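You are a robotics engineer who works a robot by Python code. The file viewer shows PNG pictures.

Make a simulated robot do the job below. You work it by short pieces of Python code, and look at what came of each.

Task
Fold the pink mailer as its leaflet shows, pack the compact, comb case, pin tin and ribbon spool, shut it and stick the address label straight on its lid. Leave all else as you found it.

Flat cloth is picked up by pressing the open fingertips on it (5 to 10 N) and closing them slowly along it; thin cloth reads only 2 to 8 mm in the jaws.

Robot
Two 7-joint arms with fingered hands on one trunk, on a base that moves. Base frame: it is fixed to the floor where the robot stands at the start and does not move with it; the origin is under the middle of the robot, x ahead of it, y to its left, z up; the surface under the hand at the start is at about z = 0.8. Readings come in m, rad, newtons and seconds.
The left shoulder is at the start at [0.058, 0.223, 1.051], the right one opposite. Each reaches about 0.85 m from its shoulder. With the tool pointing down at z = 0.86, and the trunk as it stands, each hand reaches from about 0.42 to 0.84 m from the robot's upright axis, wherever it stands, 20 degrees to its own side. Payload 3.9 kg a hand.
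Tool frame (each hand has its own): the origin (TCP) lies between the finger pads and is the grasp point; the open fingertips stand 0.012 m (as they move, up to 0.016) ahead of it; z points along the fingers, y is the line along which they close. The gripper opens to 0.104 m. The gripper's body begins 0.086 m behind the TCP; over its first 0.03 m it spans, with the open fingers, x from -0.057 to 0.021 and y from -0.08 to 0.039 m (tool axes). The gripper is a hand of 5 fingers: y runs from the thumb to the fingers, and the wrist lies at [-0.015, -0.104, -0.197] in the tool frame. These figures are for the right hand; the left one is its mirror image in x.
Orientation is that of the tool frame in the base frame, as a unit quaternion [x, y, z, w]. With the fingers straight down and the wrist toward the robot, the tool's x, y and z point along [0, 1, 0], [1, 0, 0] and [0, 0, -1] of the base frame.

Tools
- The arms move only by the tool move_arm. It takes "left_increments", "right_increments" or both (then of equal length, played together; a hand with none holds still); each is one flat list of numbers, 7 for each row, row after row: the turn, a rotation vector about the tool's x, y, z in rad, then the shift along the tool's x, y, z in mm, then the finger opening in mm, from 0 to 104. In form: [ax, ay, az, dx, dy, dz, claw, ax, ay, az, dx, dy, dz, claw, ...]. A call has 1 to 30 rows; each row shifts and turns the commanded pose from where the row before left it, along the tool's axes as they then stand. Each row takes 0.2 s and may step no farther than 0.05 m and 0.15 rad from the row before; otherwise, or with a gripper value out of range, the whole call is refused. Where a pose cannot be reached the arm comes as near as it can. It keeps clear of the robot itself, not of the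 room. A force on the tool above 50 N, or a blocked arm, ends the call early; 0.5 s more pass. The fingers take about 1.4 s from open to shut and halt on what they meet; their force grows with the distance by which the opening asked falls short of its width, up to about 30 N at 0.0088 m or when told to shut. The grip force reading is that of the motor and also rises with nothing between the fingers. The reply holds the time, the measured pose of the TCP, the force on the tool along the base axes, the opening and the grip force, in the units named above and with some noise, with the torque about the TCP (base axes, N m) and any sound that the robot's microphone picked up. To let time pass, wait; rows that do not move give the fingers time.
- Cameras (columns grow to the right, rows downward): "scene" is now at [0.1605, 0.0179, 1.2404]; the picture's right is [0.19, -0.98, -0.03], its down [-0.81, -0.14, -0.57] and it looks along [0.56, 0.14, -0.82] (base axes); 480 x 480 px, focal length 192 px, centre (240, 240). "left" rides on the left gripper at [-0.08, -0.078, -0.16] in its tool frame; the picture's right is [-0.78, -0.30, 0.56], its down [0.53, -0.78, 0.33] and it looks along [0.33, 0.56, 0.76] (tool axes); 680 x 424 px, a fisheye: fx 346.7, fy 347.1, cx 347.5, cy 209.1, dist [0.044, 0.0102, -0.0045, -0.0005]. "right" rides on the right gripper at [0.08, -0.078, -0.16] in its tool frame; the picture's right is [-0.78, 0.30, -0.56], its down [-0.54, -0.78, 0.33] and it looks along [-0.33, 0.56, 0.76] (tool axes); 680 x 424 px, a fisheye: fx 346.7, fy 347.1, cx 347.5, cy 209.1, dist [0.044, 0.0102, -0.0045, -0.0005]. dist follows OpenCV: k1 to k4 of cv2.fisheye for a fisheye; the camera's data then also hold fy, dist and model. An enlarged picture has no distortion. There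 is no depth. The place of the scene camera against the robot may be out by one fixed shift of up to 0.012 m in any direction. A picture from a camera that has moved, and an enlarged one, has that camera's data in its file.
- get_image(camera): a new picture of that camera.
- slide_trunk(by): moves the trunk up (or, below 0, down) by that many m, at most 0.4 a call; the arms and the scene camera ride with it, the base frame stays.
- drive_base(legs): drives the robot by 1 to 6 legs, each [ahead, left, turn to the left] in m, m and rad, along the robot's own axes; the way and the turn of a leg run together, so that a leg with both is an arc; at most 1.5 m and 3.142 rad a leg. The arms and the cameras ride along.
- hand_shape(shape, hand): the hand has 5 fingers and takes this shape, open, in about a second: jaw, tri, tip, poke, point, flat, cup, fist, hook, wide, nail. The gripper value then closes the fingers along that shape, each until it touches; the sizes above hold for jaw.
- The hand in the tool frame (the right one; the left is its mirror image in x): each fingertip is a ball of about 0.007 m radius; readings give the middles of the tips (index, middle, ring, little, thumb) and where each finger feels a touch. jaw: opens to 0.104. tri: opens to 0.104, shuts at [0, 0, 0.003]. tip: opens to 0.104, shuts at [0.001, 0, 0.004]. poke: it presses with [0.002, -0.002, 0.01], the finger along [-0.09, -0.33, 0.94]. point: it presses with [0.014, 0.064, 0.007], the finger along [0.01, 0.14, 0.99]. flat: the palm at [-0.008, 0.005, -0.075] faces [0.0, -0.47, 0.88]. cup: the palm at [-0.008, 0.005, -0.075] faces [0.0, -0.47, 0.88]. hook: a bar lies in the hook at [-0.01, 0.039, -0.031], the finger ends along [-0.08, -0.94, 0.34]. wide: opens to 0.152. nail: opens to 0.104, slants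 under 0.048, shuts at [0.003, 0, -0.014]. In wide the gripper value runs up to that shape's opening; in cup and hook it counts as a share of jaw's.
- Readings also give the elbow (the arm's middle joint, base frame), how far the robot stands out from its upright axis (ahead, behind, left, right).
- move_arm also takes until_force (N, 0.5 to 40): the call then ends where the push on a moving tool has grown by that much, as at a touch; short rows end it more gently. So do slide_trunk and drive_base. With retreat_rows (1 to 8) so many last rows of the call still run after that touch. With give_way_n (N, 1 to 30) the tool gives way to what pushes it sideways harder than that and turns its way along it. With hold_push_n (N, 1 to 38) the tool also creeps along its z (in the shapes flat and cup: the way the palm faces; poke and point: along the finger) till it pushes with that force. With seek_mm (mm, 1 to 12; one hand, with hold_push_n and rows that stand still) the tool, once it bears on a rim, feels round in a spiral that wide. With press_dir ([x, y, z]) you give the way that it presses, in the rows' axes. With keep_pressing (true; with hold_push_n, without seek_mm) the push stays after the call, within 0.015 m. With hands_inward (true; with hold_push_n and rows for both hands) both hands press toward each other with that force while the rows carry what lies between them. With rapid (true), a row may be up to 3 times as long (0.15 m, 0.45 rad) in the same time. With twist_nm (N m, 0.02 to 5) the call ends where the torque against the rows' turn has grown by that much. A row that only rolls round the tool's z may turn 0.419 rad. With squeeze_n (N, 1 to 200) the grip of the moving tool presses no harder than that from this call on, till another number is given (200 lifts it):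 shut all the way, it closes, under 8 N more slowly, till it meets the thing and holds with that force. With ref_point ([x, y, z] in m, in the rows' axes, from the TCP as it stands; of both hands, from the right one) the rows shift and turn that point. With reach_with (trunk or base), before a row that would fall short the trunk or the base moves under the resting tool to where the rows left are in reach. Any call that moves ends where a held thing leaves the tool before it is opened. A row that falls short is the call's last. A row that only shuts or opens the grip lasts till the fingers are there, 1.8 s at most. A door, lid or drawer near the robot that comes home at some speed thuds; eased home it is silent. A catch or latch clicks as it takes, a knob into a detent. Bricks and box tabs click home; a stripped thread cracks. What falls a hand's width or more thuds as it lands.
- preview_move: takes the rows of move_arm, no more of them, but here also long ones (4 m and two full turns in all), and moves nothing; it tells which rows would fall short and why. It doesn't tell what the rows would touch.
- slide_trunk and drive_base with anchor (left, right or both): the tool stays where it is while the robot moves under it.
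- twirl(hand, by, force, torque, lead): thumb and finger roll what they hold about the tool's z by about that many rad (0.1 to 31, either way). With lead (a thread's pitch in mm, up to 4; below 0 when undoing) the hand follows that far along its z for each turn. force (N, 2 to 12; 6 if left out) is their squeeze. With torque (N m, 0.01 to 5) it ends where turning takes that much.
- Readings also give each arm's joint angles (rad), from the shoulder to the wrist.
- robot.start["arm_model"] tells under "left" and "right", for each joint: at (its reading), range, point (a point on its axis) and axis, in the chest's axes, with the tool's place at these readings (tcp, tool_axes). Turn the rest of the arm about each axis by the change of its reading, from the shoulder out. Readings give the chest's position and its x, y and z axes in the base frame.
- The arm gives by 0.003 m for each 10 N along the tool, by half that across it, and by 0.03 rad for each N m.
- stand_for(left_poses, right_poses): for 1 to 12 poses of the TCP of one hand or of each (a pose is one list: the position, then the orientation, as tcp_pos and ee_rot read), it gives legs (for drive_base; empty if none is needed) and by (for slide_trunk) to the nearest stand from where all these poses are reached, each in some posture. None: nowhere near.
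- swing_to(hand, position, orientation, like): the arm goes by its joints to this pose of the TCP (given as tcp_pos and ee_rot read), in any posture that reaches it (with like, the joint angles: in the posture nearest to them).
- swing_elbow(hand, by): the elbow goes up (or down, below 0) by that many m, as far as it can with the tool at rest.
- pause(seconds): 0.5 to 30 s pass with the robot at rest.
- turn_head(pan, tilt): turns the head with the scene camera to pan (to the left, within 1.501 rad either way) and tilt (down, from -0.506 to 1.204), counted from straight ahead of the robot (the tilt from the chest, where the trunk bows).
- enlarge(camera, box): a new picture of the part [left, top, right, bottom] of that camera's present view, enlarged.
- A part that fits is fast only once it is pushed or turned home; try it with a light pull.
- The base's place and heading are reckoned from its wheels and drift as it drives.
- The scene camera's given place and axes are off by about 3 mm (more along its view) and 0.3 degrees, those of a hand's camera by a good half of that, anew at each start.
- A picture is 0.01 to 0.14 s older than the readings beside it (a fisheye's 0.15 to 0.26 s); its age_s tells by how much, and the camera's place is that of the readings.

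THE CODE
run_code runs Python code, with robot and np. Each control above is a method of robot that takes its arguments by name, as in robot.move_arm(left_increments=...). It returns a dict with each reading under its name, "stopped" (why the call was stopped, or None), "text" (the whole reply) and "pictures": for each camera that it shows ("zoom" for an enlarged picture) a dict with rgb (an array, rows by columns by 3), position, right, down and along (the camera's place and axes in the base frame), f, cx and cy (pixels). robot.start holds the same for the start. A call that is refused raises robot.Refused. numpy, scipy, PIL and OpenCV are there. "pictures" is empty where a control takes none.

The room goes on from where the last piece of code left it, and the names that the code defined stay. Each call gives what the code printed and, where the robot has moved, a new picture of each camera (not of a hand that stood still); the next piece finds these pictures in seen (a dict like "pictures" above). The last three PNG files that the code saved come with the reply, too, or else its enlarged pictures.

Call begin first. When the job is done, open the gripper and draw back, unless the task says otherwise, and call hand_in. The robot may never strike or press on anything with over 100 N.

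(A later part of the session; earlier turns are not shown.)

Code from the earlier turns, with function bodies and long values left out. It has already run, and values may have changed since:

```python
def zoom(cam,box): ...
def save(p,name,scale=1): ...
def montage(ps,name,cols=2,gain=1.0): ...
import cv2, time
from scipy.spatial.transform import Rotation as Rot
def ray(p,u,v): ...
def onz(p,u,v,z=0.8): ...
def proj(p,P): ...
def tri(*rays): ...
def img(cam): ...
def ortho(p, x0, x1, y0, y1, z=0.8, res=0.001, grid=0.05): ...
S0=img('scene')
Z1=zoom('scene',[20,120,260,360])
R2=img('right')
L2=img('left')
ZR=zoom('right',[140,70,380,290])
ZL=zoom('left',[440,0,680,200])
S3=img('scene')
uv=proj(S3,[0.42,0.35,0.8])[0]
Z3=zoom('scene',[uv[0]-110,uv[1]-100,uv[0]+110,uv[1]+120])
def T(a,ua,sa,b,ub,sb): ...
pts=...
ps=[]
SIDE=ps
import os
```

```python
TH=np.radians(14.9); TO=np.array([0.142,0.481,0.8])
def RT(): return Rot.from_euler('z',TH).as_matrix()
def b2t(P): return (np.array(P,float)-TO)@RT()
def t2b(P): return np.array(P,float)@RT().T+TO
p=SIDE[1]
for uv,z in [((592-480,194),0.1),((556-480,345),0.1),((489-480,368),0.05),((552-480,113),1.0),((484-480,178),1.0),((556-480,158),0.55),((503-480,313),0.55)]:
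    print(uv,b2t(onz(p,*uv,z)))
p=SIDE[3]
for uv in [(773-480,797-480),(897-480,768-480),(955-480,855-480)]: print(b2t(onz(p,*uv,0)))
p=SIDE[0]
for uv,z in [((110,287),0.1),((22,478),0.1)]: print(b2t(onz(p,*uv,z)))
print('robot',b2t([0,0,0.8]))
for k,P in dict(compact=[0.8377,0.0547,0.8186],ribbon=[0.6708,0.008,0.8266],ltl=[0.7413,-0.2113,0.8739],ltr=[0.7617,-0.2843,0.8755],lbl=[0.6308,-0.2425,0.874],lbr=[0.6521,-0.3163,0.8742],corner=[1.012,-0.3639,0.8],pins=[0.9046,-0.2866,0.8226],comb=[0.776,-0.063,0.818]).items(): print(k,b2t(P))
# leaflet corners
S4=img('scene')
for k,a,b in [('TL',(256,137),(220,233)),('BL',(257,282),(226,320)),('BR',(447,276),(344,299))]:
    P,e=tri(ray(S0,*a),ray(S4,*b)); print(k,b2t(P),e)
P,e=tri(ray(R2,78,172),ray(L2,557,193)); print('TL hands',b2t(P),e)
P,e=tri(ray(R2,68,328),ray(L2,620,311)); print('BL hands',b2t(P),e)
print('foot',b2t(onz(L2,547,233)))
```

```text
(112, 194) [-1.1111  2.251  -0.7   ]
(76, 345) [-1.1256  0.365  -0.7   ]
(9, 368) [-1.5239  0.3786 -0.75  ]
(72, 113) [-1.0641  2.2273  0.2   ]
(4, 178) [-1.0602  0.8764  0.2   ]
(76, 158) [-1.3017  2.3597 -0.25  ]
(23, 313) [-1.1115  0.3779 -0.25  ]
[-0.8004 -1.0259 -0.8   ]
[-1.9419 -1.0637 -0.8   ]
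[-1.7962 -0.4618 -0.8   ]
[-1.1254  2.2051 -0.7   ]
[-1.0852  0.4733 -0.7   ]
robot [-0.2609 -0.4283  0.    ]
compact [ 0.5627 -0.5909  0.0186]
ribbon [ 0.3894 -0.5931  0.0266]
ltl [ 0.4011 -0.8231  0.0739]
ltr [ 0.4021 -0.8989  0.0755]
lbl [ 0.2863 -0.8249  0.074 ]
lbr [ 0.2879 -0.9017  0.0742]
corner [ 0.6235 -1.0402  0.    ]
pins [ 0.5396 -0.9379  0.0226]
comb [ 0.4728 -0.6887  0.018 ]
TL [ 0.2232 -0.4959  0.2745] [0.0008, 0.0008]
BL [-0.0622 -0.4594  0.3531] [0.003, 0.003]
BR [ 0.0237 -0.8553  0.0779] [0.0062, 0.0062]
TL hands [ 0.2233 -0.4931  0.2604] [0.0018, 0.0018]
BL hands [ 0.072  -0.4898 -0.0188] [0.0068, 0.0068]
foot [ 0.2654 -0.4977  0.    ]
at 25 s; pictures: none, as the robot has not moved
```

```python
ST={}
def upd(r):
    ST.update({k:v for k,v in r.items() if k!='pictures'}); return r
def goto_base(X,Y,dth=0.0,**kw):
    x,y,h=ST['robot x, y, heading']
    P=t2b([X,Y,0]); d=P[:2]-np.array([x,y]); c,s=np.cos(h),np.sin(h)
    ah,lf=c*d[0]+s*d[1],-s*d[0]+c*d[1]
    turn=TH+dth-h
    legs=[[float(ah),float(lf),0.0]]
    if abs(turn)>0.004: legs.append([0.0,0.0,float(turn)])
    return upd(robot.drive_base(legs=legs,**kw))
upd(robot.pause(seconds=0.5))
r=goto_base(-0.42,-0.2); print(r['text'])
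```

```text
time_s: 28.2
left_tcp_pos: [0.1526, 0.4945, 1.2739]
left_ee_rot: [0.613, 0.79, 0.0, 0.002]
left_wrist_force: [0.9, 0.3, 0.1]
left_wrist_torque: [0.01, 0.03, 0.0]
left_finger_gap: 0.1038
left_gripper_force: 0.0
left_shape: jaw
left_fingertips: [[-0.006, 0.0572, 0.003], [0.0107, 0.0592, 0.0038], [0.0278, 0.06, -0.0006], [0.0432, 0.0574, -0.0193], [0.0004, -0.0593, 0.0026]]
left_joint angles: [1.536, 0.768, -0.747, 1.991, 1.225, -2.016, 0.942]
left_elbow: [-0.0722, 0.6713, 1.2668]
right_tcp_pos: [0.2615, 0.14, 1.2679]
right_ee_rot: [0.613, 0.79, 0.002, 0.001]
right_wrist_force: [0.5, -0.1, 0.1]
right_wrist_torque: [-0.01, -0.01, -0.01]
right_finger_gap: 0.1035
right_gripper_force: 0.1
right_shape: jaw
right_fingertips: [[0.0061, 0.058, 0.0029], [-0.0102, 0.0592, 0.0039], [-0.0282, 0.0582, -0.0005], [-0.0422, 0.0566, -0.019], [-0.0001, -0.0591, 0.0019]]
right_joint angles: [1.752, 0.714, -1.091, 1.932, -1.852, 1.834, -2.046]
right_elbow: [0.1502, -0.1647, 1.3149]
trunk travel left (down, up): [-0.373, 0.018]
robot x, y, heading: [-0.2128, 0.183, 0.25]
stands out: [0.523, 0.315, 0.52, 0.498]
chest position: [-0.2368, 0.1739, 1.2595]
chest axes: [[0.9685, 0.249, -0.003], [-0.249, 0.9685, -0.0003], [0.0029, 0.001, 1.0]]
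head pan, tilt: [0.0, 0.799]
at 28 s; pictures: scene, right, left
```

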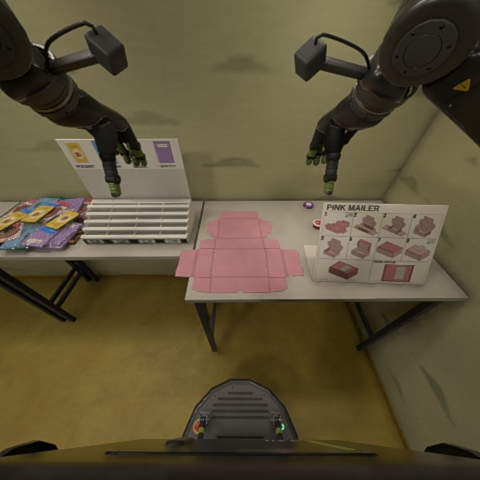

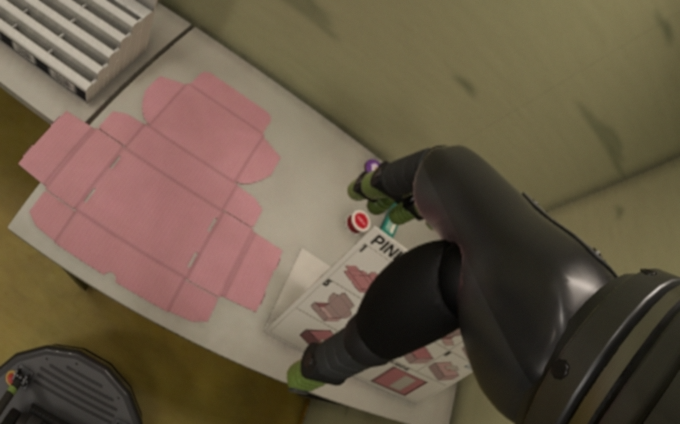

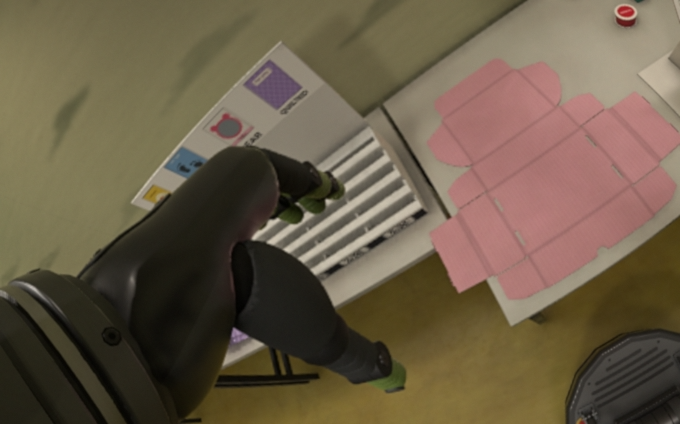

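```python
def tp(p):
    q=dict(p); R=RT()
    q['position']=b2t(p['position'])
    for k in('right','down','along'): q[k]=np.array(p[k])@R
    return q
def cam(c): return tp(img(c))
def zm(c,box): return tp(zoom(c,box))
def zat(c,P,half,full=None):
    full=full or cam(c); u,v=proj(full,P)[0]; H,W=full['rgb'].shape[:2]
    half=min(half,H//2)
    u=np.clip(u,half,W-half); v=np.clip(v,half,H-half)
    return zm(c,[u-half,v-half,u+half,v+half])
ZRb=zm('right',[0,40,300,340]); ZLb=zm('left',[400,40,680,330]); ZSb=zm('scene',[165,175,315,325])
for n,p in zip('abc',[ZRb,ZLb,ZSb]):
    save(ortho(p,-0.03,0.6,-0.53,0.12,z=0.002,res=0.0007),n+'.png')
```

```text
at 28 s; pictures: a.png, b.png, c.png
```

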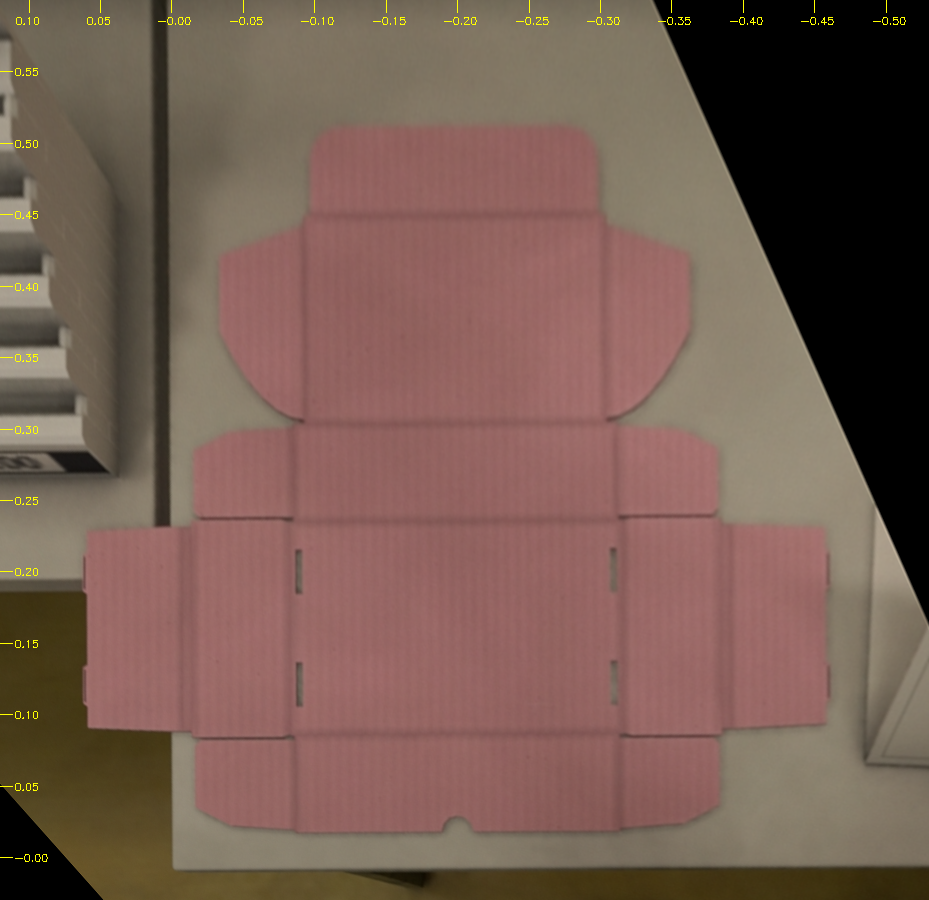

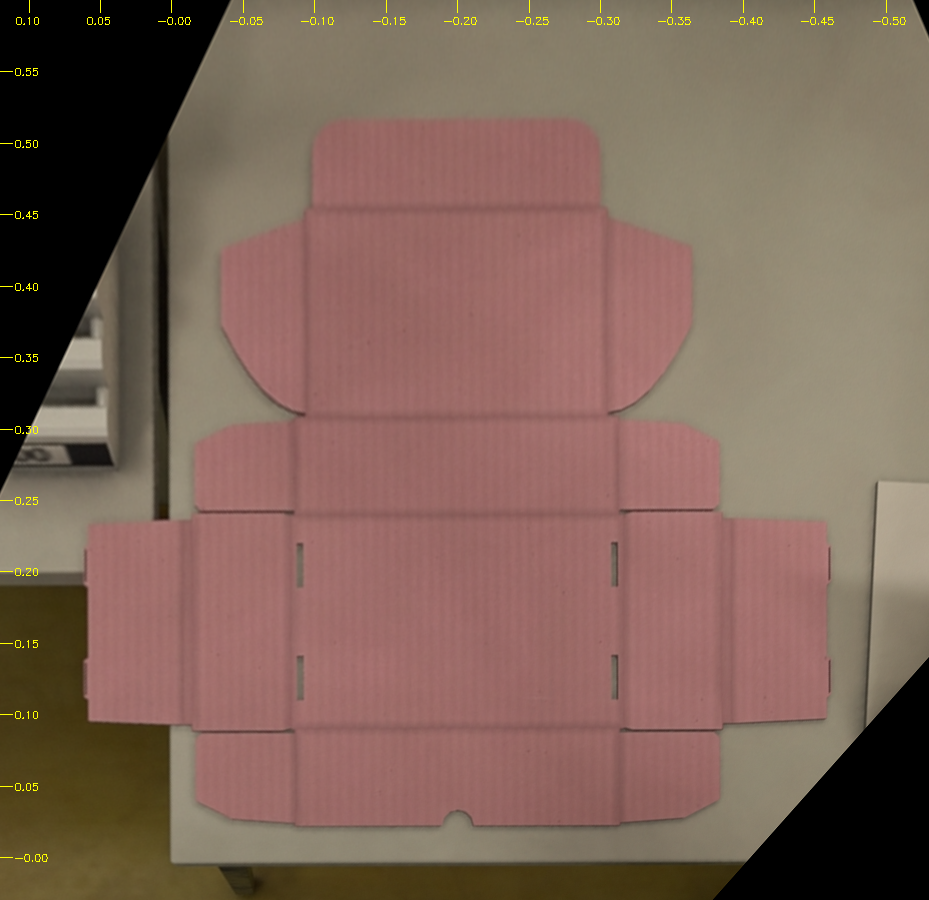

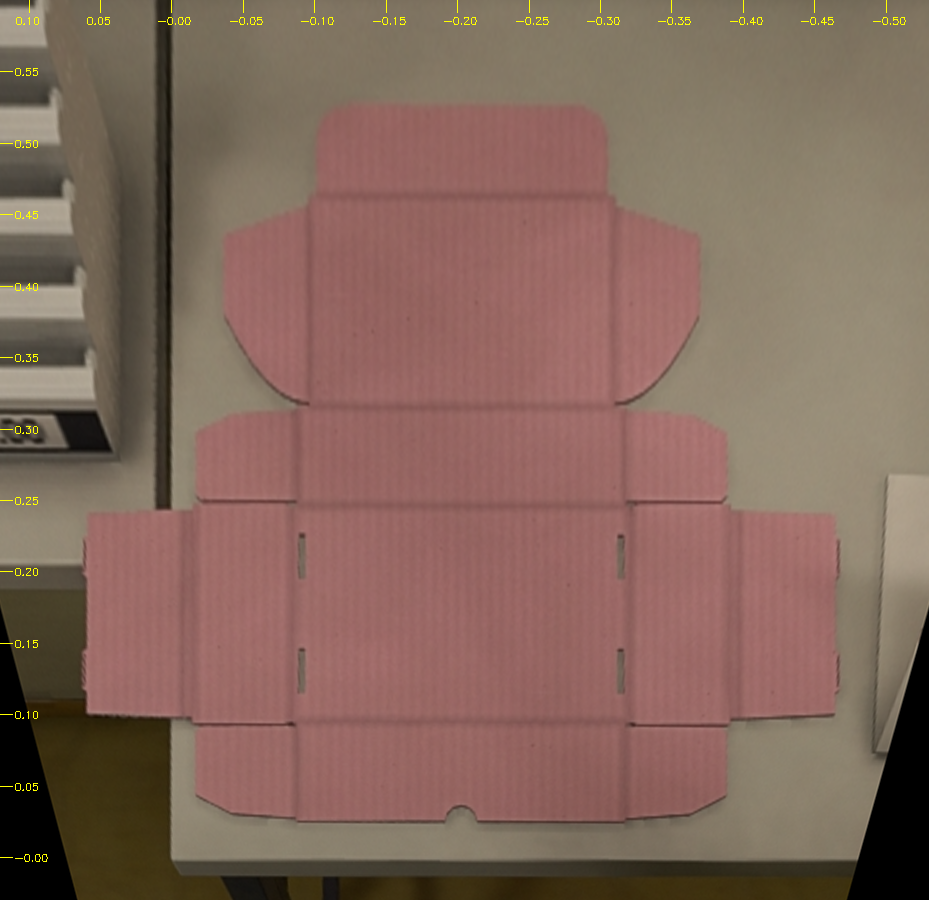

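```python
LIB=r'''
import numpy as np
from scipy.spatial.transform import Rotation as Rot, Slerp
from scipy.optimize import least_squares
AM=robot.start['arm_model']
def nrm(v): v=np.array(v,float); return v/np.linalg.norm(v)
def pose(h,r=None):
    r=r or ST
    return b2t(r[h+'_tcp_pos']), RT().T@Rot.from_quat(r[h+'_ee_rot']).as_matrix()
def force(h,r=None):
    r=r or ST
    return np.array(r[h+'_wrist_force'])@RT()
def tips(h,r=None):
    r=r or ST; p,R=pose(h,r); return p+np.array(r[h+'_fingertips'])@R.T
def chest():
    return b2t(ST['chest position']), RT().T@np.array(ST['chest axes']).T
def rod(a,t):
    K=np.array([[0,-a[2],a[1]],[a[2],0,-a[0]],[-a[1],a[0],0]]); return np.eye(3)+np.sin(t)*K+(1-np.cos(t))*K@K
_M={h:dict(at=np.array(AM[h]['at']),pt=np.array(AM[h]['point']),ax=np.array([nrm(a) for a in AM[h]['axis']]),tcp=np.array(AM[h]['tcp']),R=Rot.from_matrix(np.array(AM[h]['tool_axes']).T).as_matrix(),rg=np.array(AM[h]['range'])) for h in('left','right')}
def fk(h,q,ch=None,full=False):
    m=_M[h]; cp,cR=ch or chest(); R=cR.copy(); t=cp.copy(); pts=[];axs=[]
    for i in range(7):
        pts.append(R@m['pt'][i]+t); axs.append(R@m['ax'][i])
        Ri=rod(m['ax'][i],q[i]-m['at'][i]); t=t+R@(m['pt'][i]-Ri@m['pt'][i]); R=R@Ri
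    if full: return R@m['tcp']+t,R@m['R'],np.array(pts),np.array(axs)
    return R@m['tcp']+t,R@m['R']
def ik(h,p,R,q0=None,ch=None,it=80):
    m=_M[h]; q=np.array(ST[h+'_joint angles'] if q0 is None else q0,float); lo,hi=m['rg'].T; ch=ch or chest()
    for k in range(it):
        P,Q,pts,axs=fk(h,q,ch,True)
        e=np.r_[p-P,0.3*Rot.from_matrix(R@Q.T).as_rotvec()]
        J=np.r_[np.cross(axs,P-pts).T,0.3*axs.T]
        u=(q-(lo+hi)/2)/((hi-lo)/2); w=1/(1+30*np.abs(u)**12)
        Jp=(w[:,None]*J.T)@np.linalg.inv(J@(w[:,None]*J.T)+1e-4*np.eye(6))
        dq=Jp@e+((np.eye(7)-Jp@J)@(-0.25*u**5) if k<it-15 else 0)
        dq*=min(1,0.3/(np.abs(dq).max()+1e-9)); q=np.clip(q+dq,lo,hi)
    P,Q,pts,axs=fk(h,q,ch,True)
    err=np.linalg.norm(p-P)+0.3*np.linalg.norm(Rot.from_matrix(R@Q.T).as_rotvec())
    return q,err,float(np.minimum(q-lo,hi-q).min()),pts
R_DOWN=np.array([[0,1,0],[1,0,0],[0,0,-1.]]).T
def ori(yaw=0,pitch=0,roll=0):
    # start: fingers down, tool y ahead. pitch>0 tips the fingers forward (along tool y); roll>0 tips them to the left; then yaw about the upright (to the left)
    return Rot.from_euler('z',yaw,degrees=True).as_matrix()@Rot.from_euler('x',roll,degrees=True).as_matrix()@Rot.from_euler('y',-pitch,degrees=True).as_matrix()@R_DOWN
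def axes(z,y):
    z=nrm(z); y=np.array(y,float); y=nrm(y-z*(y@z)); return np.array([np.cross(y,z),y,z]).T
CLAW={'left':104.,'right':104.}
CMD={'left':None,'right':None}
def start_pose(h):
    return CMD[h] if CMD[h] is not None else pose(h)
def densify(p0,R0,c0,wps,step,astep,off=np.zeros(3)):
    # wps: (point,R,claw[,nrows]); the point is that of tool offset off
    out=[]; q0=p0+R0@off
    for w in wps:
        q1=q0 if w[0] is None else np.array(w[0],float); R1=R0 if w[1] is None else w[1]; c1=c0 if len(w)<3 or w[2] is None else w[2]
        rv=Rot.from_matrix(R0.T@R1).as_rotvec(); a=np.linalg.norm(rv)
        n=int(max(1,np.ceil(np.linalg.norm(q1-q0)/step-1e-6),np.ceil(a/astep-1e-6),np.ceil((np.linalg.norm(q1-q0)+a*np.linalg.norm(off))/0.048)))
        if len(w)>3 and w[3]: n=max(n,w[3])
        for k in range(1,n+1):
            Rk=R0@Rot.from_rotvec(rv*k/n).as_matrix(); qk=q0+(q1-q0)*k/n
            out.append((qk-Rk@off,Rk,c0+(c1-c0)*k/n))
        q0,R0,c0=q1,R1,c1
    return out
def torows(p0,R0,seq):
    rows=[]
    for p,R,c in seq:
        rows+=list(Rot.from_matrix(R0.T@R).as_rotvec())+list(1000*(R0.T@(p-p0)))+[c]
        p0,R0=p,R
    return [float(x) for x in rows]
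def brief(r,hs=('left','right')):
    s='t=%.1f'%r['time_s']
    for h in hs:
        p,R=pose(h,r); s+=' | %s p=%s F=%s gap=%.1f gf=%.1f'%(h[0].upper(),np.round(p,4),np.round(force(h,r),1),1000*r[h+'_finger_gap'],r[h+'_gripper_force'])
    std=('time_s','left_tcp','left_ee','left_wrist','left_finger_gap','left_gripper','left_shape','left_fingertips','left_joint','left_elbow','right_tcp','right_ee','right_wrist','right_finger_gap','right_gripper','right_shape','right_fingertips','right_joint','right_elbow','trunk travel','robot x','stands out','chest ','head pan')
    ex=[l for l in r['text'].split('\n') if l.strip() and not l.startswith(std)]
    if r['stopped']: s+=' STOPPED: '+str(r['stopped'])
    if ex: s+=' || '+' ; '.join(ex)
    return s
def play(seqs,quiet=False,**kw):
    n=max(len(s) for s in seqs.values())
    for h in seqs: seqs[h]=list(seqs[h])+[seqs[h][-1]]*(n-len(seqs[h]))
    for i in range(0,n,30):
        a={}
        for h,s in seqs.items():
            p0,R0=start_pose(h); a[h+'_increments']=torows(p0,R0,s[i:i+30])
        r=upd(robot.move_arm(**a,**kw))
        for h,s in seqs.items():
            e=s[i:i+30][-1]; CLAW[h]=e[2]
            CMD[h]=None
            dp=np.linalg.norm(pose(h)[0]-e[0]); da=np.linalg.norm(Rot.from_matrix(pose(h)[1].T@e[1]).as_rotvec())
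            if (dp>0.004 or da>0.03) and not r['stopped'] and 'hold_push_n' not in kw: print('  off target',h,np.round(pose(h)[0]-e[0],4),round(da,3))
        if r['stopped']: break
    if not quiet or r['stopped']: print(brief(r,list(seqs)))
    return r
def seq(h,wps,off=None,step=0.03,astep=0.12):
    p0,R0=start_pose(h); return densify(p0,R0,CLAW[h],wps,step,astep,np.zeros(3) if off is None else np.array(off,float))
def go(h,wps,off=None,step=0.03,astep=0.12,quiet=False,**kw):
    return play({h:seq(h,wps,off,step,astep)},quiet,**kw)
def preview(h,wps,off=None,step=0.2,astep=0.5):
    p0,R0=start_pose(h); s=densify(p0,R0,CLAW[h],wps,step,astep,np.zeros(3) if off is None else np.array(off,float))
    k=int(np.ceil(len(s)/30)); s=s[::-1][::k][::-1]
    r=robot.preview_move(**{h+'_increments':torows(p0,R0,s)}); return r['text']
def shape(h,s):
    r=upd(robot.hand_shape(shape=s,hand=h)); CLAW[h]=104. if s!='wide' else 152.; return r
def swing(h,p,R,off=None,like=None):
    if off is not None: p=np.array(p)-R@np.array(off)
    a=dict(hand=h,position=[float(x) for x in t2b(p)],orientation=[float(x) for x in Rot.from_matrix(RT()@R).as_quat()])
    if like is not None: a['like']=[float(x) for x in like]
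    r=upd(robot.swing_to(**a)); CMD[h]=None; print(brief(r,[h])); return r
'''
exec(LIB)
for h in('left','right'):
    print(pose(h)[0],fk(h,ST[h+'_joint angles'])[0])
print(chest())
ps=[]
for s in ['point','flat','poke','hook']:
    r=shape('right',s); print(s,r['right_fingertips'],r['right_finger_gap'])
    p,R=pose('right'); ps.append(zat('scene',p+[0,0,0.06],70)); ps.append(cv2.resize(img('right')['rgb'],(480,299)))
montage(ps,'a.png',4,1.6)
```

```text
[0.0137 0.0103 0.4739] [0.0115 0.0102 0.4751]
[ 0.0278 -0.3603  0.4679] [ 0.0266 -0.3608  0.4684]
(array([-0.445 , -0.1994,  0.4595]), array([[ 1.    ,  0.0084,  0.0031],
       [-0.0084,  1.    ,  0.0002],
       [-0.003 , -0.0003,  1.    ]]))
point [[0.0128, 0.0611, 0.0024], [-0.0108, -0.008, -0.0522], [-0.0257, -0.0102, -0.0599], [-0.038, -0.0116, -0.0614], [0.0182, 0.0336, -0.0268]] 0.0
flat [[0.0108, 0.095, -0.0238], [-0.0109, 0.1028, -0.0157], [-0.0327, 0.0917, -0.0179], [-0.0552, 0.0662, -0.0273], [0.0403, 0.0557, -0.047]] 0.096
poke [[0.0016, 0.0095, 0.0043], [-0.0099, -0.0026, -0.0416], [-0.025, -0.0066, -0.0518], [-0.0379, -0.009, -0.0567], [0.0371, 0.0398, -0.0317]] 0.0003
hook [[0.0081, 0.0337, -0.0167], [-0.0094, 0.0383, -0.0091], [-0.0282, 0.0332, -0.014], [-0.0471, 0.0262, -0.0278], [0.0496, 0.0489, -0.0419]] 0.0399
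at 33 s; pictures: scene, right, a.png
```

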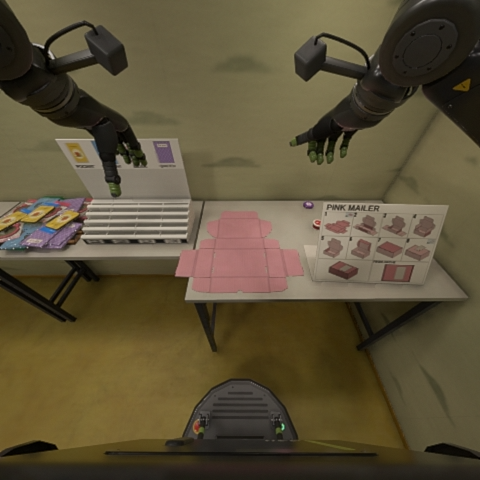

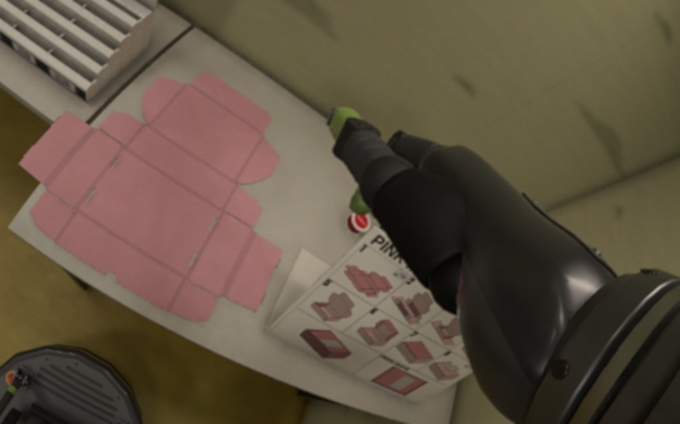

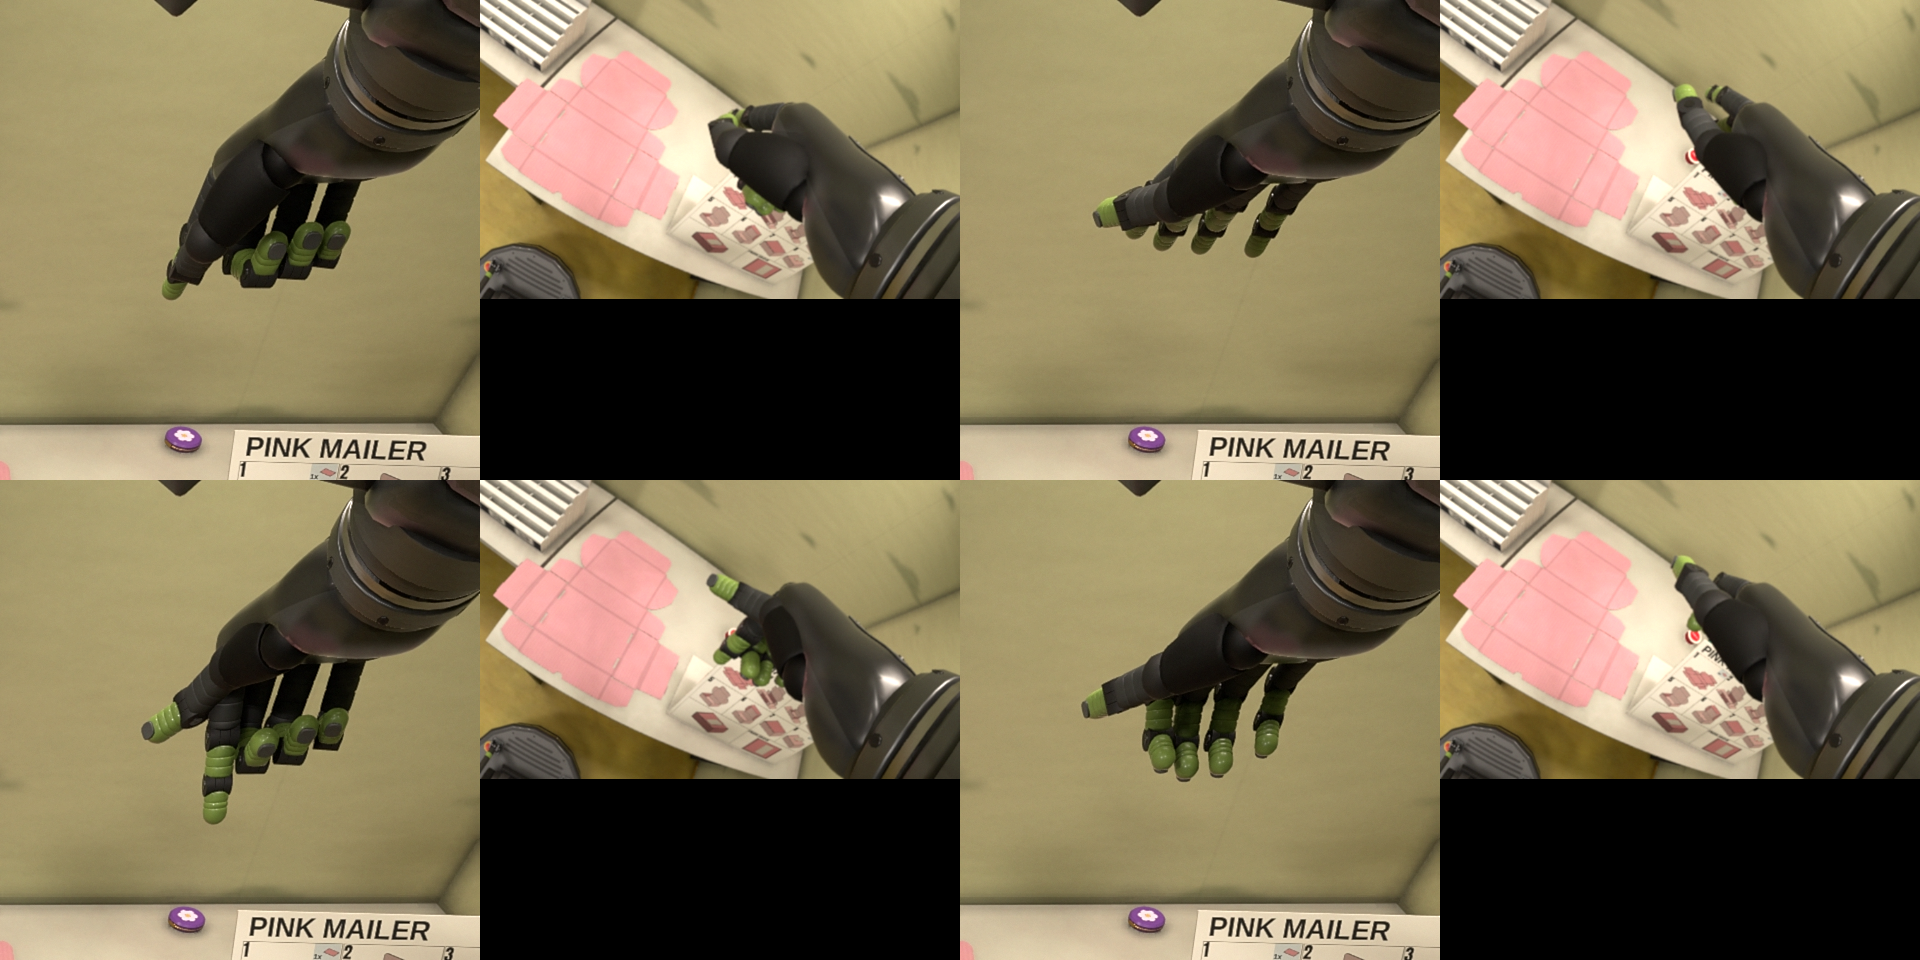

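```python
shape('right','jaw')
tgt=np.array([-0.02,-0.2,0.50]); Rr=ori(yaw=85)
print(ik('right',tgt,Rr)[:3])
print(preview('right',[(tgt,Rr)]))
r=go('left',[([0.0,0.15,0.47],None)])
r=go('right',[(tgt,Rr)])
print(ST['right_joint angles'])
upd(robot.turn_head(pan=0,tilt=0.2))
def sideview(h,c='scene',x=0.0,res=0.0005):
    p,R=pose(h); Z=zat(c,p+R@[0,0.0,-0.07],80 if c=='scene' else 150)
    ys=np.arange(0.14,-0.14,-res); zs=np.arange(-0.22,0.04,res); Zz,Y=np.meshgrid(zs,ys,indexing='ij')
    P=np.stack([np.full(Y.size,x),Y.ravel(),Zz.ravel()],1)@R.T+p
    uv=proj(Z,P).astype(np.float32)
    im=np.ascontiguousarray(cv2.remap(Z['rgb'],uv[:,0].reshape(Y.shape),uv[:,1].reshape(Y.shape),cv2.INTER_CUBIC))
    im=np.clip(im*1.8,0,255).astype(np.uint8)
    for g in np.arange(-0.12,0.13,0.02):
        for z in np.arange(-0.2,0.04,0.02):
            cv2.circle(im,(int(round((0.14-g)/res)),int(round((z+0.22)/res))),2 if abs(g)<1e-6 or abs(z)<1e-6 else 1,(255,255,0) if abs(g)<1e-6 or abs(z)<1e-6 else (0,255,255),-1)
    return im
ps=[sideview('right')]
go('right',[(None,None,40)],quiet=True); print(ST['right_fingertips']); ps.append(sideview('right'))
go('right',[(None,None,0)],quiet=True); print(ST['right_fingertips']); ps.append(sideview('right'))
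for s in ['point','poke','flat']:
    shape('right',s); robot.pause(seconds=0.5); ps.append(sideview('right'))
montage(ps,'a.png',3)
```

```text
(array([ 1.5037,  0.1736, -0.6105,  1.5725, -1.5706,  1.8762, -3.002 ]), np.float64(0.08811836924590165), 0.0)
right hand would fall short: row 4 (row 4: joint 7 at its end (1 is at the shoulder); short by 0.034 m and 0.297 rad; another posture of the arm reaches the last pose; with reach_with the robot looks for a place from which the rows are in reach)
right fingertips at the last pose, as now bent (base frame): [[0.156, 0.338, 1.298], [0.173, 0.34, 1.297], [0.189, 0.345, 1.301], [0.206, 0.343, 1.319], [0.176, 0.223, 1.299]]
t=36.3 | L p=[-0.0019  0.1488  0.4695] F=[0.2 1.  0.6] gap=103.8 gf=0.0 || left joints allow a turn about the tool's z of: [1.92, -2.269]
  off target right [ 0.0074 -0.0328 -0.0075] 0.307
t=39.8 | R p=[-0.0126 -0.2328  0.4925] F=[-0.6 -0.2  0.4] gap=104.0 gf=0.0 || right hand out of reach, approached as far as the arm can: row 11 (row 11: joint 7 at its end (1 is at the shoulder); short by 0.007 m and 0.087 rad) ; right joints allow a turn about the tool's z of: [2.967, 0.0]
[1.515, 0.326, -0.663, 1.703, -1.616, 1.822, -3.009]
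[[0.0063, 0.0271, 0.0038], [-0.0103, 0.0272, 0.0041], [-0.0282, 0.0285, -0.0002], [-0.0417, 0.0303, -0.0126], [0.0004, -0.0268, 0.0035]]
[[0.0038, 0.0045, 0.0039], [-0.0112, 0.0029, 0.0034], [-0.0278, 0.0037, 0.0007], [-0.0413, 0.0053, -0.0114], [-0.0015, -0.0028, 0.0011]]
at 51 s; pictures: scene, right, left, a.png
```

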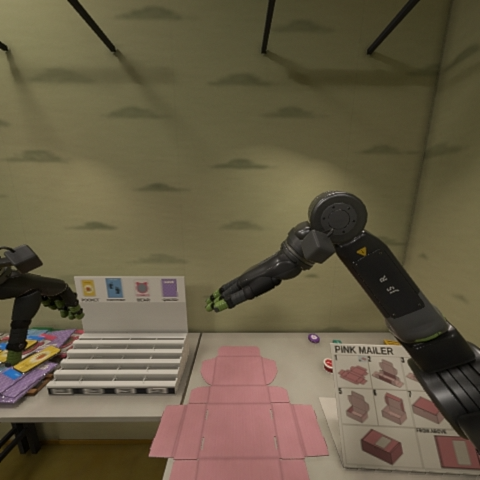

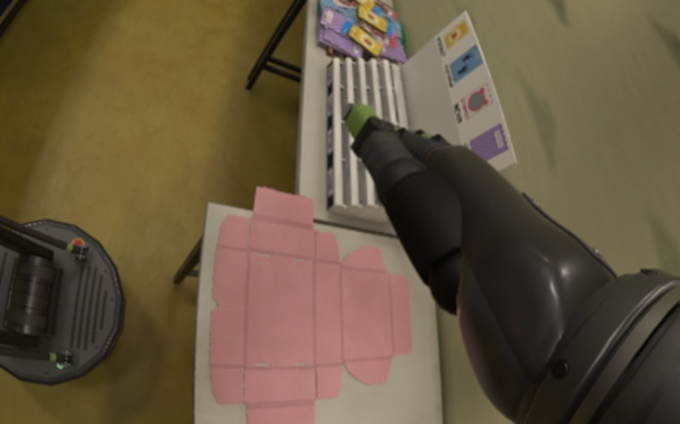

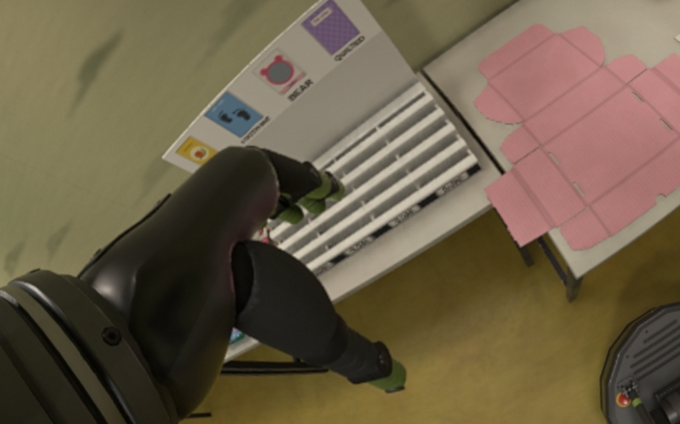

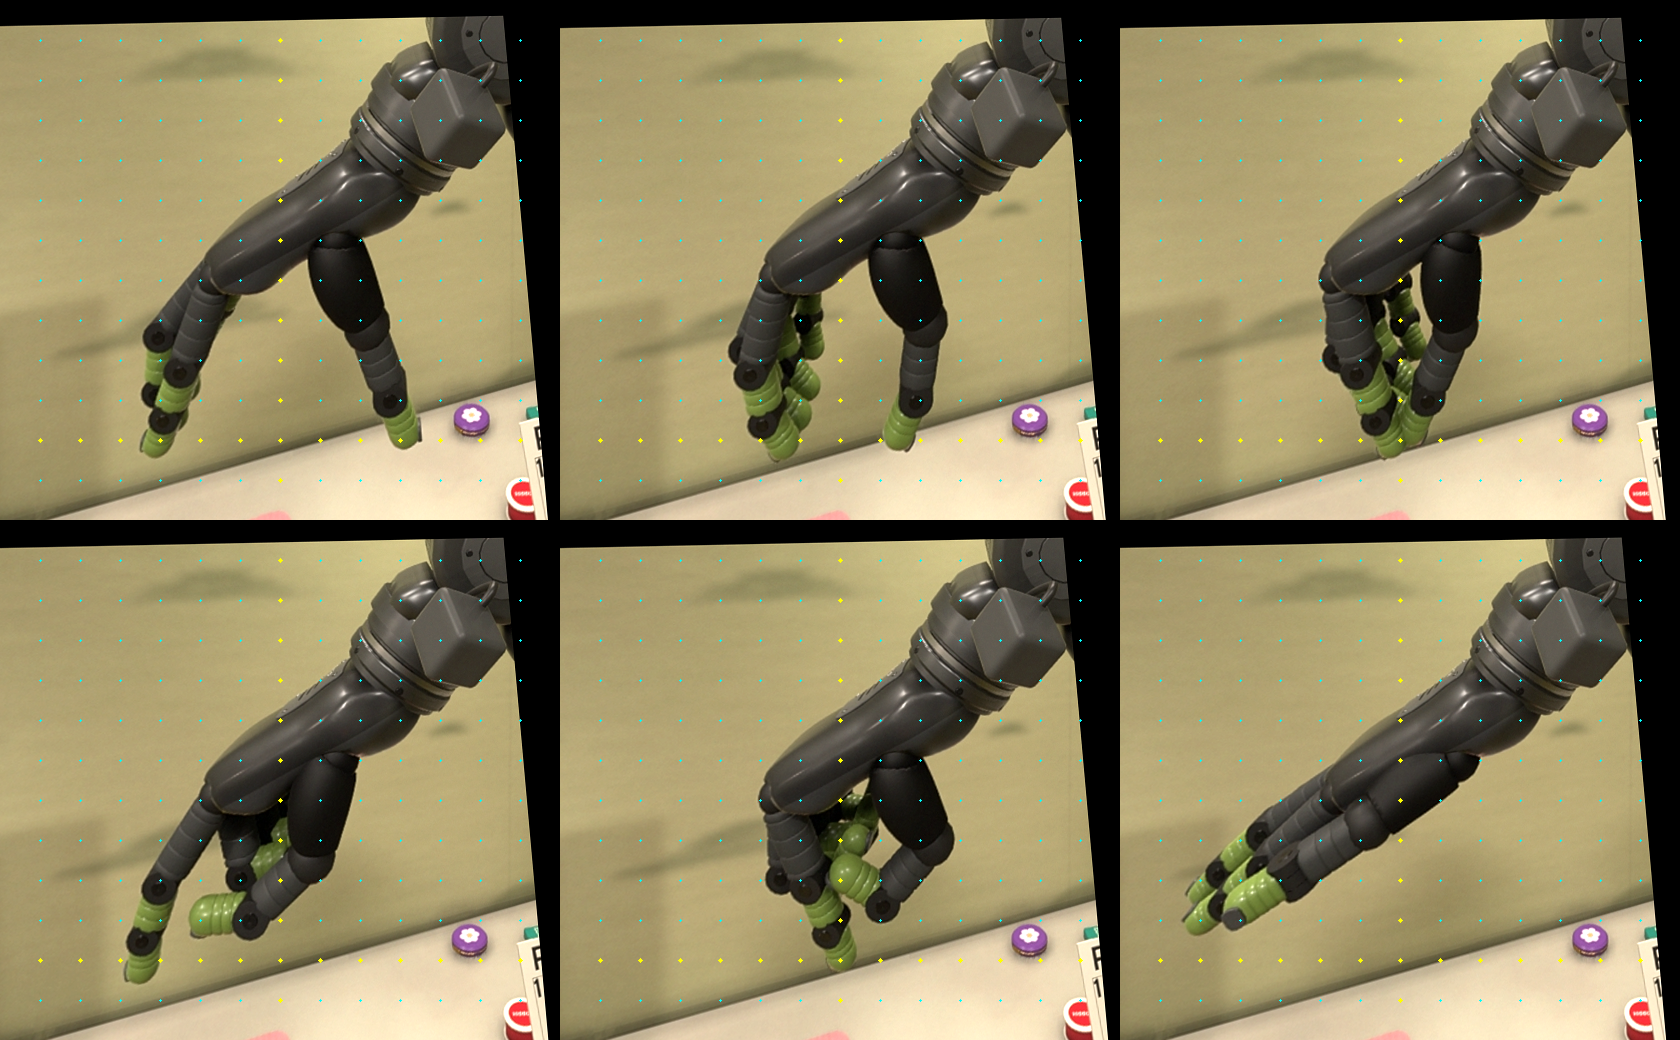

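```python
SIDEV=ps
shape('right','jaw')
r=go('right',[([0.02,-0.38,0.45],ori())])
q=np.array(ST['right_joint angles']); print(q)
qf=q.copy(); qf[4]+=np.pi; qf[5]*=-1; qf[6]+=np.pi
print(qf,fk('right',qf)[0],fk('right',q)[0])
QR=qf.copy(); QL=np.array(ST['left_joint angles'])
for dz in(0,-0.1):
  ch=(chest()[0]+[0,0,dz],chest()[1])
  for X in(-0.05,0.05,0.15,0.3):
    out=[]
    for yaw,pit in[(0,0),(45,0),(90,0),(135,0),(-45,0),(0,60),(45,60),(0,-25),(90,45)]:
        q,e,m,pts=ik('right',np.array([X,-0.25,0.02]),ori(yaw,pit),QR,ch)
        out.append('%d/%d:%s'%(yaw,pit,('%.2f'%m) if e<0.003 else 'NO%.2f'%e))
    print(dz,X,' '.join(out))
```

```text
t=55.0 | R p=[ 0.0202 -0.3803  0.4487] F=[-0.9  0.2 -0.1] gap=100.9 gf=0.1 || right joints allow a turn about the tool's z of: [2.443, -0.698]
[ 1.723  0.801 -1.093  2.    -1.836  1.794 -2.059]
[ 1.723   0.801  -1.093   2.      1.3056 -1.794   1.0826] [ 0.0177 -0.3795  0.4483] [ 0.0176 -0.3792  0.4483]
0 -0.05 0/0:0.52 45/0:0.57 90/0:0.82 135/0:0.66 -45/0:0.25 0/60:0.76 45/60:0.67 0/-25:0.64 90/45:0.68
0 0.05 0/0:0.70 45/0:0.91 90/0:0.80 135/0:0.53 -45/0:0.39 0/60:0.69 45/60:0.69 0/-25:0.71 90/45:0.57
0 0.15 0/0:0.65 45/0:0.71 90/0:0.37 135/0:NO0.11 -45/0:0.42 0/60:0.58 45/60:0.65 0/-25:0.44 90/45:NO0.12
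0 0.3 0/0:NO0.05 45/0:NO0.11 90/0:NO0.15 135/0:NO0.23 -45/0:NO0.12 0/60:NO0.04 45/60:NO0.09 0/-25:NO0.14 90/45:NO0.20
-0.1 -0.05 0/0:0.34 45/0:0.37 90/0:0.63 135/0:0.62 -45/0:0.27 0/60:0.57 45/60:0.57 0/-25:0.61 90/45:0.73
-0.1 0.05 0/0:0.60 45/0:0.73 90/0:0.82 135/0:0.49 -45/0:0.38 0/60:0.76 45/60:0.84 0/-25:0.65 90/45:0.64
-0.1 0.15 0/0:0.74 45/0:0.80 90/0:0.62 135/0:NO0.04 -45/0:0.47 0/60:0.69 45/60:0.86 0/-25:0.56 90/45:NO0.00
-0.1 0.3 0/0:NO0.01 45/0:NO0.04 90/0:NO0.13 135/0:NO0.20 -45/0:NO0.06 0/60:0.43 45/60:NO0.02 0/-25:NO0.11 90/45:NO0.16
at 55 s; pictures: scene, right
```

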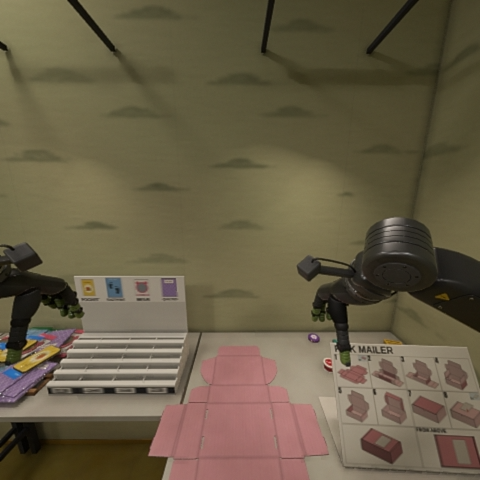

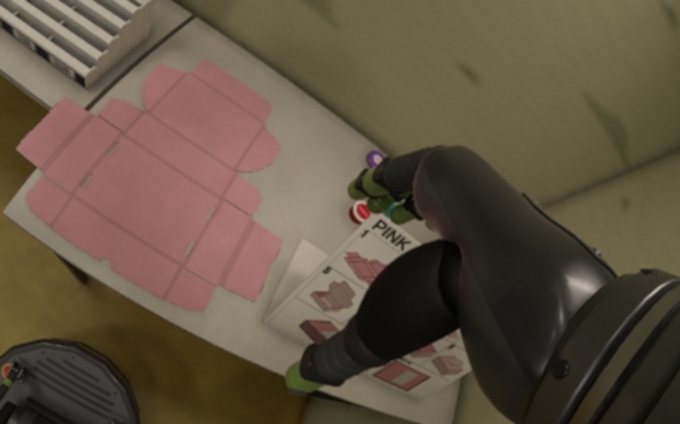

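```python
upd(robot.turn_head(pan=0,tilt=0.75))
p,R=pose('right')
try:
    swing('right',[0.0,-0.38,0.47],ori(),like=QR)
except Exception as e: print(e)
print(ST['right_joint angles'])
```

```text
t=61.7 | R p=[-0.0009 -0.3805  0.4706] F=[0.3 0.5 0.2] gap=100.9 gf=0.1
[1.794, 0.808, -1.094, 2.021, 1.374, -1.834, 1.112]
at 62 s; pictures: scene, right
```

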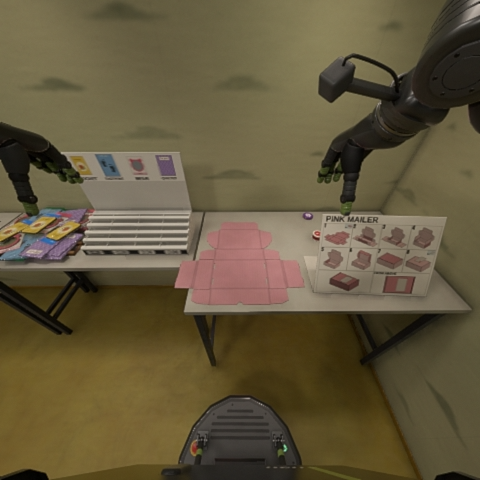

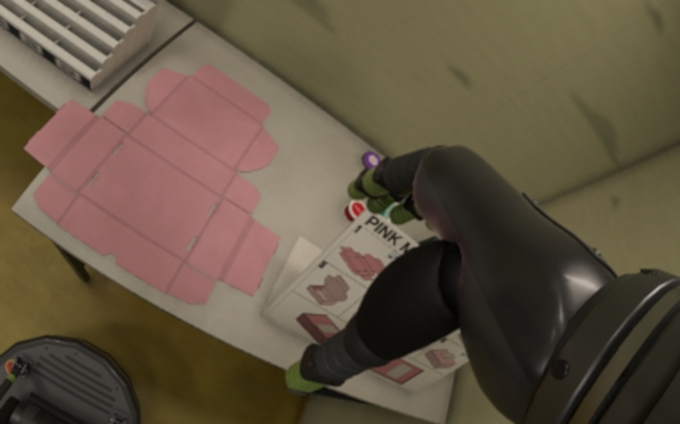

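```python
r=upd(robot.slide_trunk(by=-0.10)); print(brief(r)); print(chest())
RL=ori(-70)
print(preview('left',[([0.05,-0.05,0.25],ori(-35)),([0.19,-0.19,0.03],RL)]))
r=go('left',[([0.05,-0.05,0.25],ori(-35),80),([0.19,-0.19,0.10],RL,80),([0.19,-0.19,0.03],RL,80)])
r=go('left',[([0.19,-0.19,0.0],RL)],step=0.003,until_force=4)
print(r['text']); print(tips('left'))
```

```text
t=63.4 | L p=[-0.0025  0.1495  0.3719] F=[-0.3 -0.4  0.2] gap=103.8 gf=0.0 | R p=[-0.0001 -0.3808  0.3718] F=[ 0.2  0.  -0.7] gap=100.9 gf=0.0
(array([-0.4318, -0.199 ,  0.3582]), array([[ 0.9986,  0.0085,  0.0525],
       [-0.0086,  0.9999,  0.0002],
       [-0.0526, -0.0007,  0.9986]]))
every row is in reach
left fingertips at the last pose, as now bent (base frame): [[0.403, 0.297, 0.826], [0.418, 0.306, 0.825], [0.432, 0.314, 0.829], [0.443, 0.325, 0.848], [0.341, 0.396, 0.827]]
t=68.4 | L p=[ 0.1916 -0.189   0.0286] F=[-0.4 -0.7 -0.3] gap=79.1 gf=0.1 || left joints allow a turn about the tool's z of: [0.349, -2.443]
t=70.5 | L p=[ 0.1915 -0.1896  0.0148] F=[-0.4  0.7  2. ] gap=79.2 gf=0.1 STOPPED: stopped in row 8 (left hand): the force on the tool changed by as much as was asked; the commanded pose now lies on the row's line, as far along as the tool got || left_touch: [-, [0.0078, 0.0472, 0.0122], -, -, -] ; left joints allow a turn about the tool's z of: [0.349, -2.443] ; stopped in row 8 (left hand): the force on the tool changed by as much as was asked; the commanded pose now lies on the row's line, as far along as the tool got
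time_s: 70.5
left_tcp_pos: [0.3758, 0.347, 0.8148]
left_ee_rot: [0.954, 0.3, 0.002, 0.002]
left_wrist_force: [-0.6, 0.6, 2.0]
left_wrist_torque: [-0.09, -0.06, 0.02]
left_finger_gap: 0.0792
left_gripper_force: 0.1
left_shape: jaw
left_fingertips: [[-0.0056, 0.0474, 0.0041], [0.0108, 0.0455, 0.0044], [0.0276, 0.0476, -0.0003], [0.0418, 0.0454, -0.0129], [-0.0001, -0.0481, 0.0029]]
left_touch: [-, [0.0078, 0.0472, 0.0122], -, -, -]
left_joint angles: [1.124, 0.175, -0.96, 0.89, 1.306, -1.11, -0.764]
left_elbow: [0.0315, 0.5133, 1.0109]
right_tcp_pos: [0.2396, 0.1115, 1.1702]
right_ee_rot: [0.61, 0.792, -0.002, -0.001]
right_wrist_force: [0.8, -0.1, 0.2]
right_wrist_torque: [0.01, 0.01, 0.06]
right_finger_gap: 0.1009
right_gripper_force: 0.1
right_shape: jaw
right_fingertips: [[0.0062, 0.0579, 0.0032], [-0.0112, 0.0583, 0.0039], [-0.0287, 0.0601, 0.0002], [-0.0431, 0.0573, -0.0193], [-0.0001, -0.0605, 0.0025]]
right_joint angles: [1.677, 0.737, -0.855, 2.063, 1.307, -2.011, 1.107]
right_elbow: [0.1655, -0.17, 1.1831]
left joints allow a turn about the tool's z of: [0.349, -2.443]
trunk travel left (down, up): [-0.275, 0.117]
robot x, y, heading: [-0.2129, 0.183, 0.25]
stands out: [0.674, 0.381, 0.344, 0.51]
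chest position: [-0.2228, 0.176, 1.1602]
chest axes: [[0.9672, 0.2486, -0.0522], [-0.2489, 0.9685, 0.0007], [0.0508, 0.0123, 0.9986]]
head pan, tilt: [0.0, 0.749]
stopped in row 8 (left hand): the force on the tool changed by as much as was asked; the commanded pose now lies on the row's line, as far along as the tool got
[[ 0.2025 -0.2361  0.0109]
 [ 0.2172 -0.2287  0.0107]
 [ 0.2337 -0.2249  0.0154]
 [ 0.2462 -0.2179  0.028 ]
 [ 0.1749 -0.1445  0.0117]]
at 70 s; pictures: scene, right, left
```

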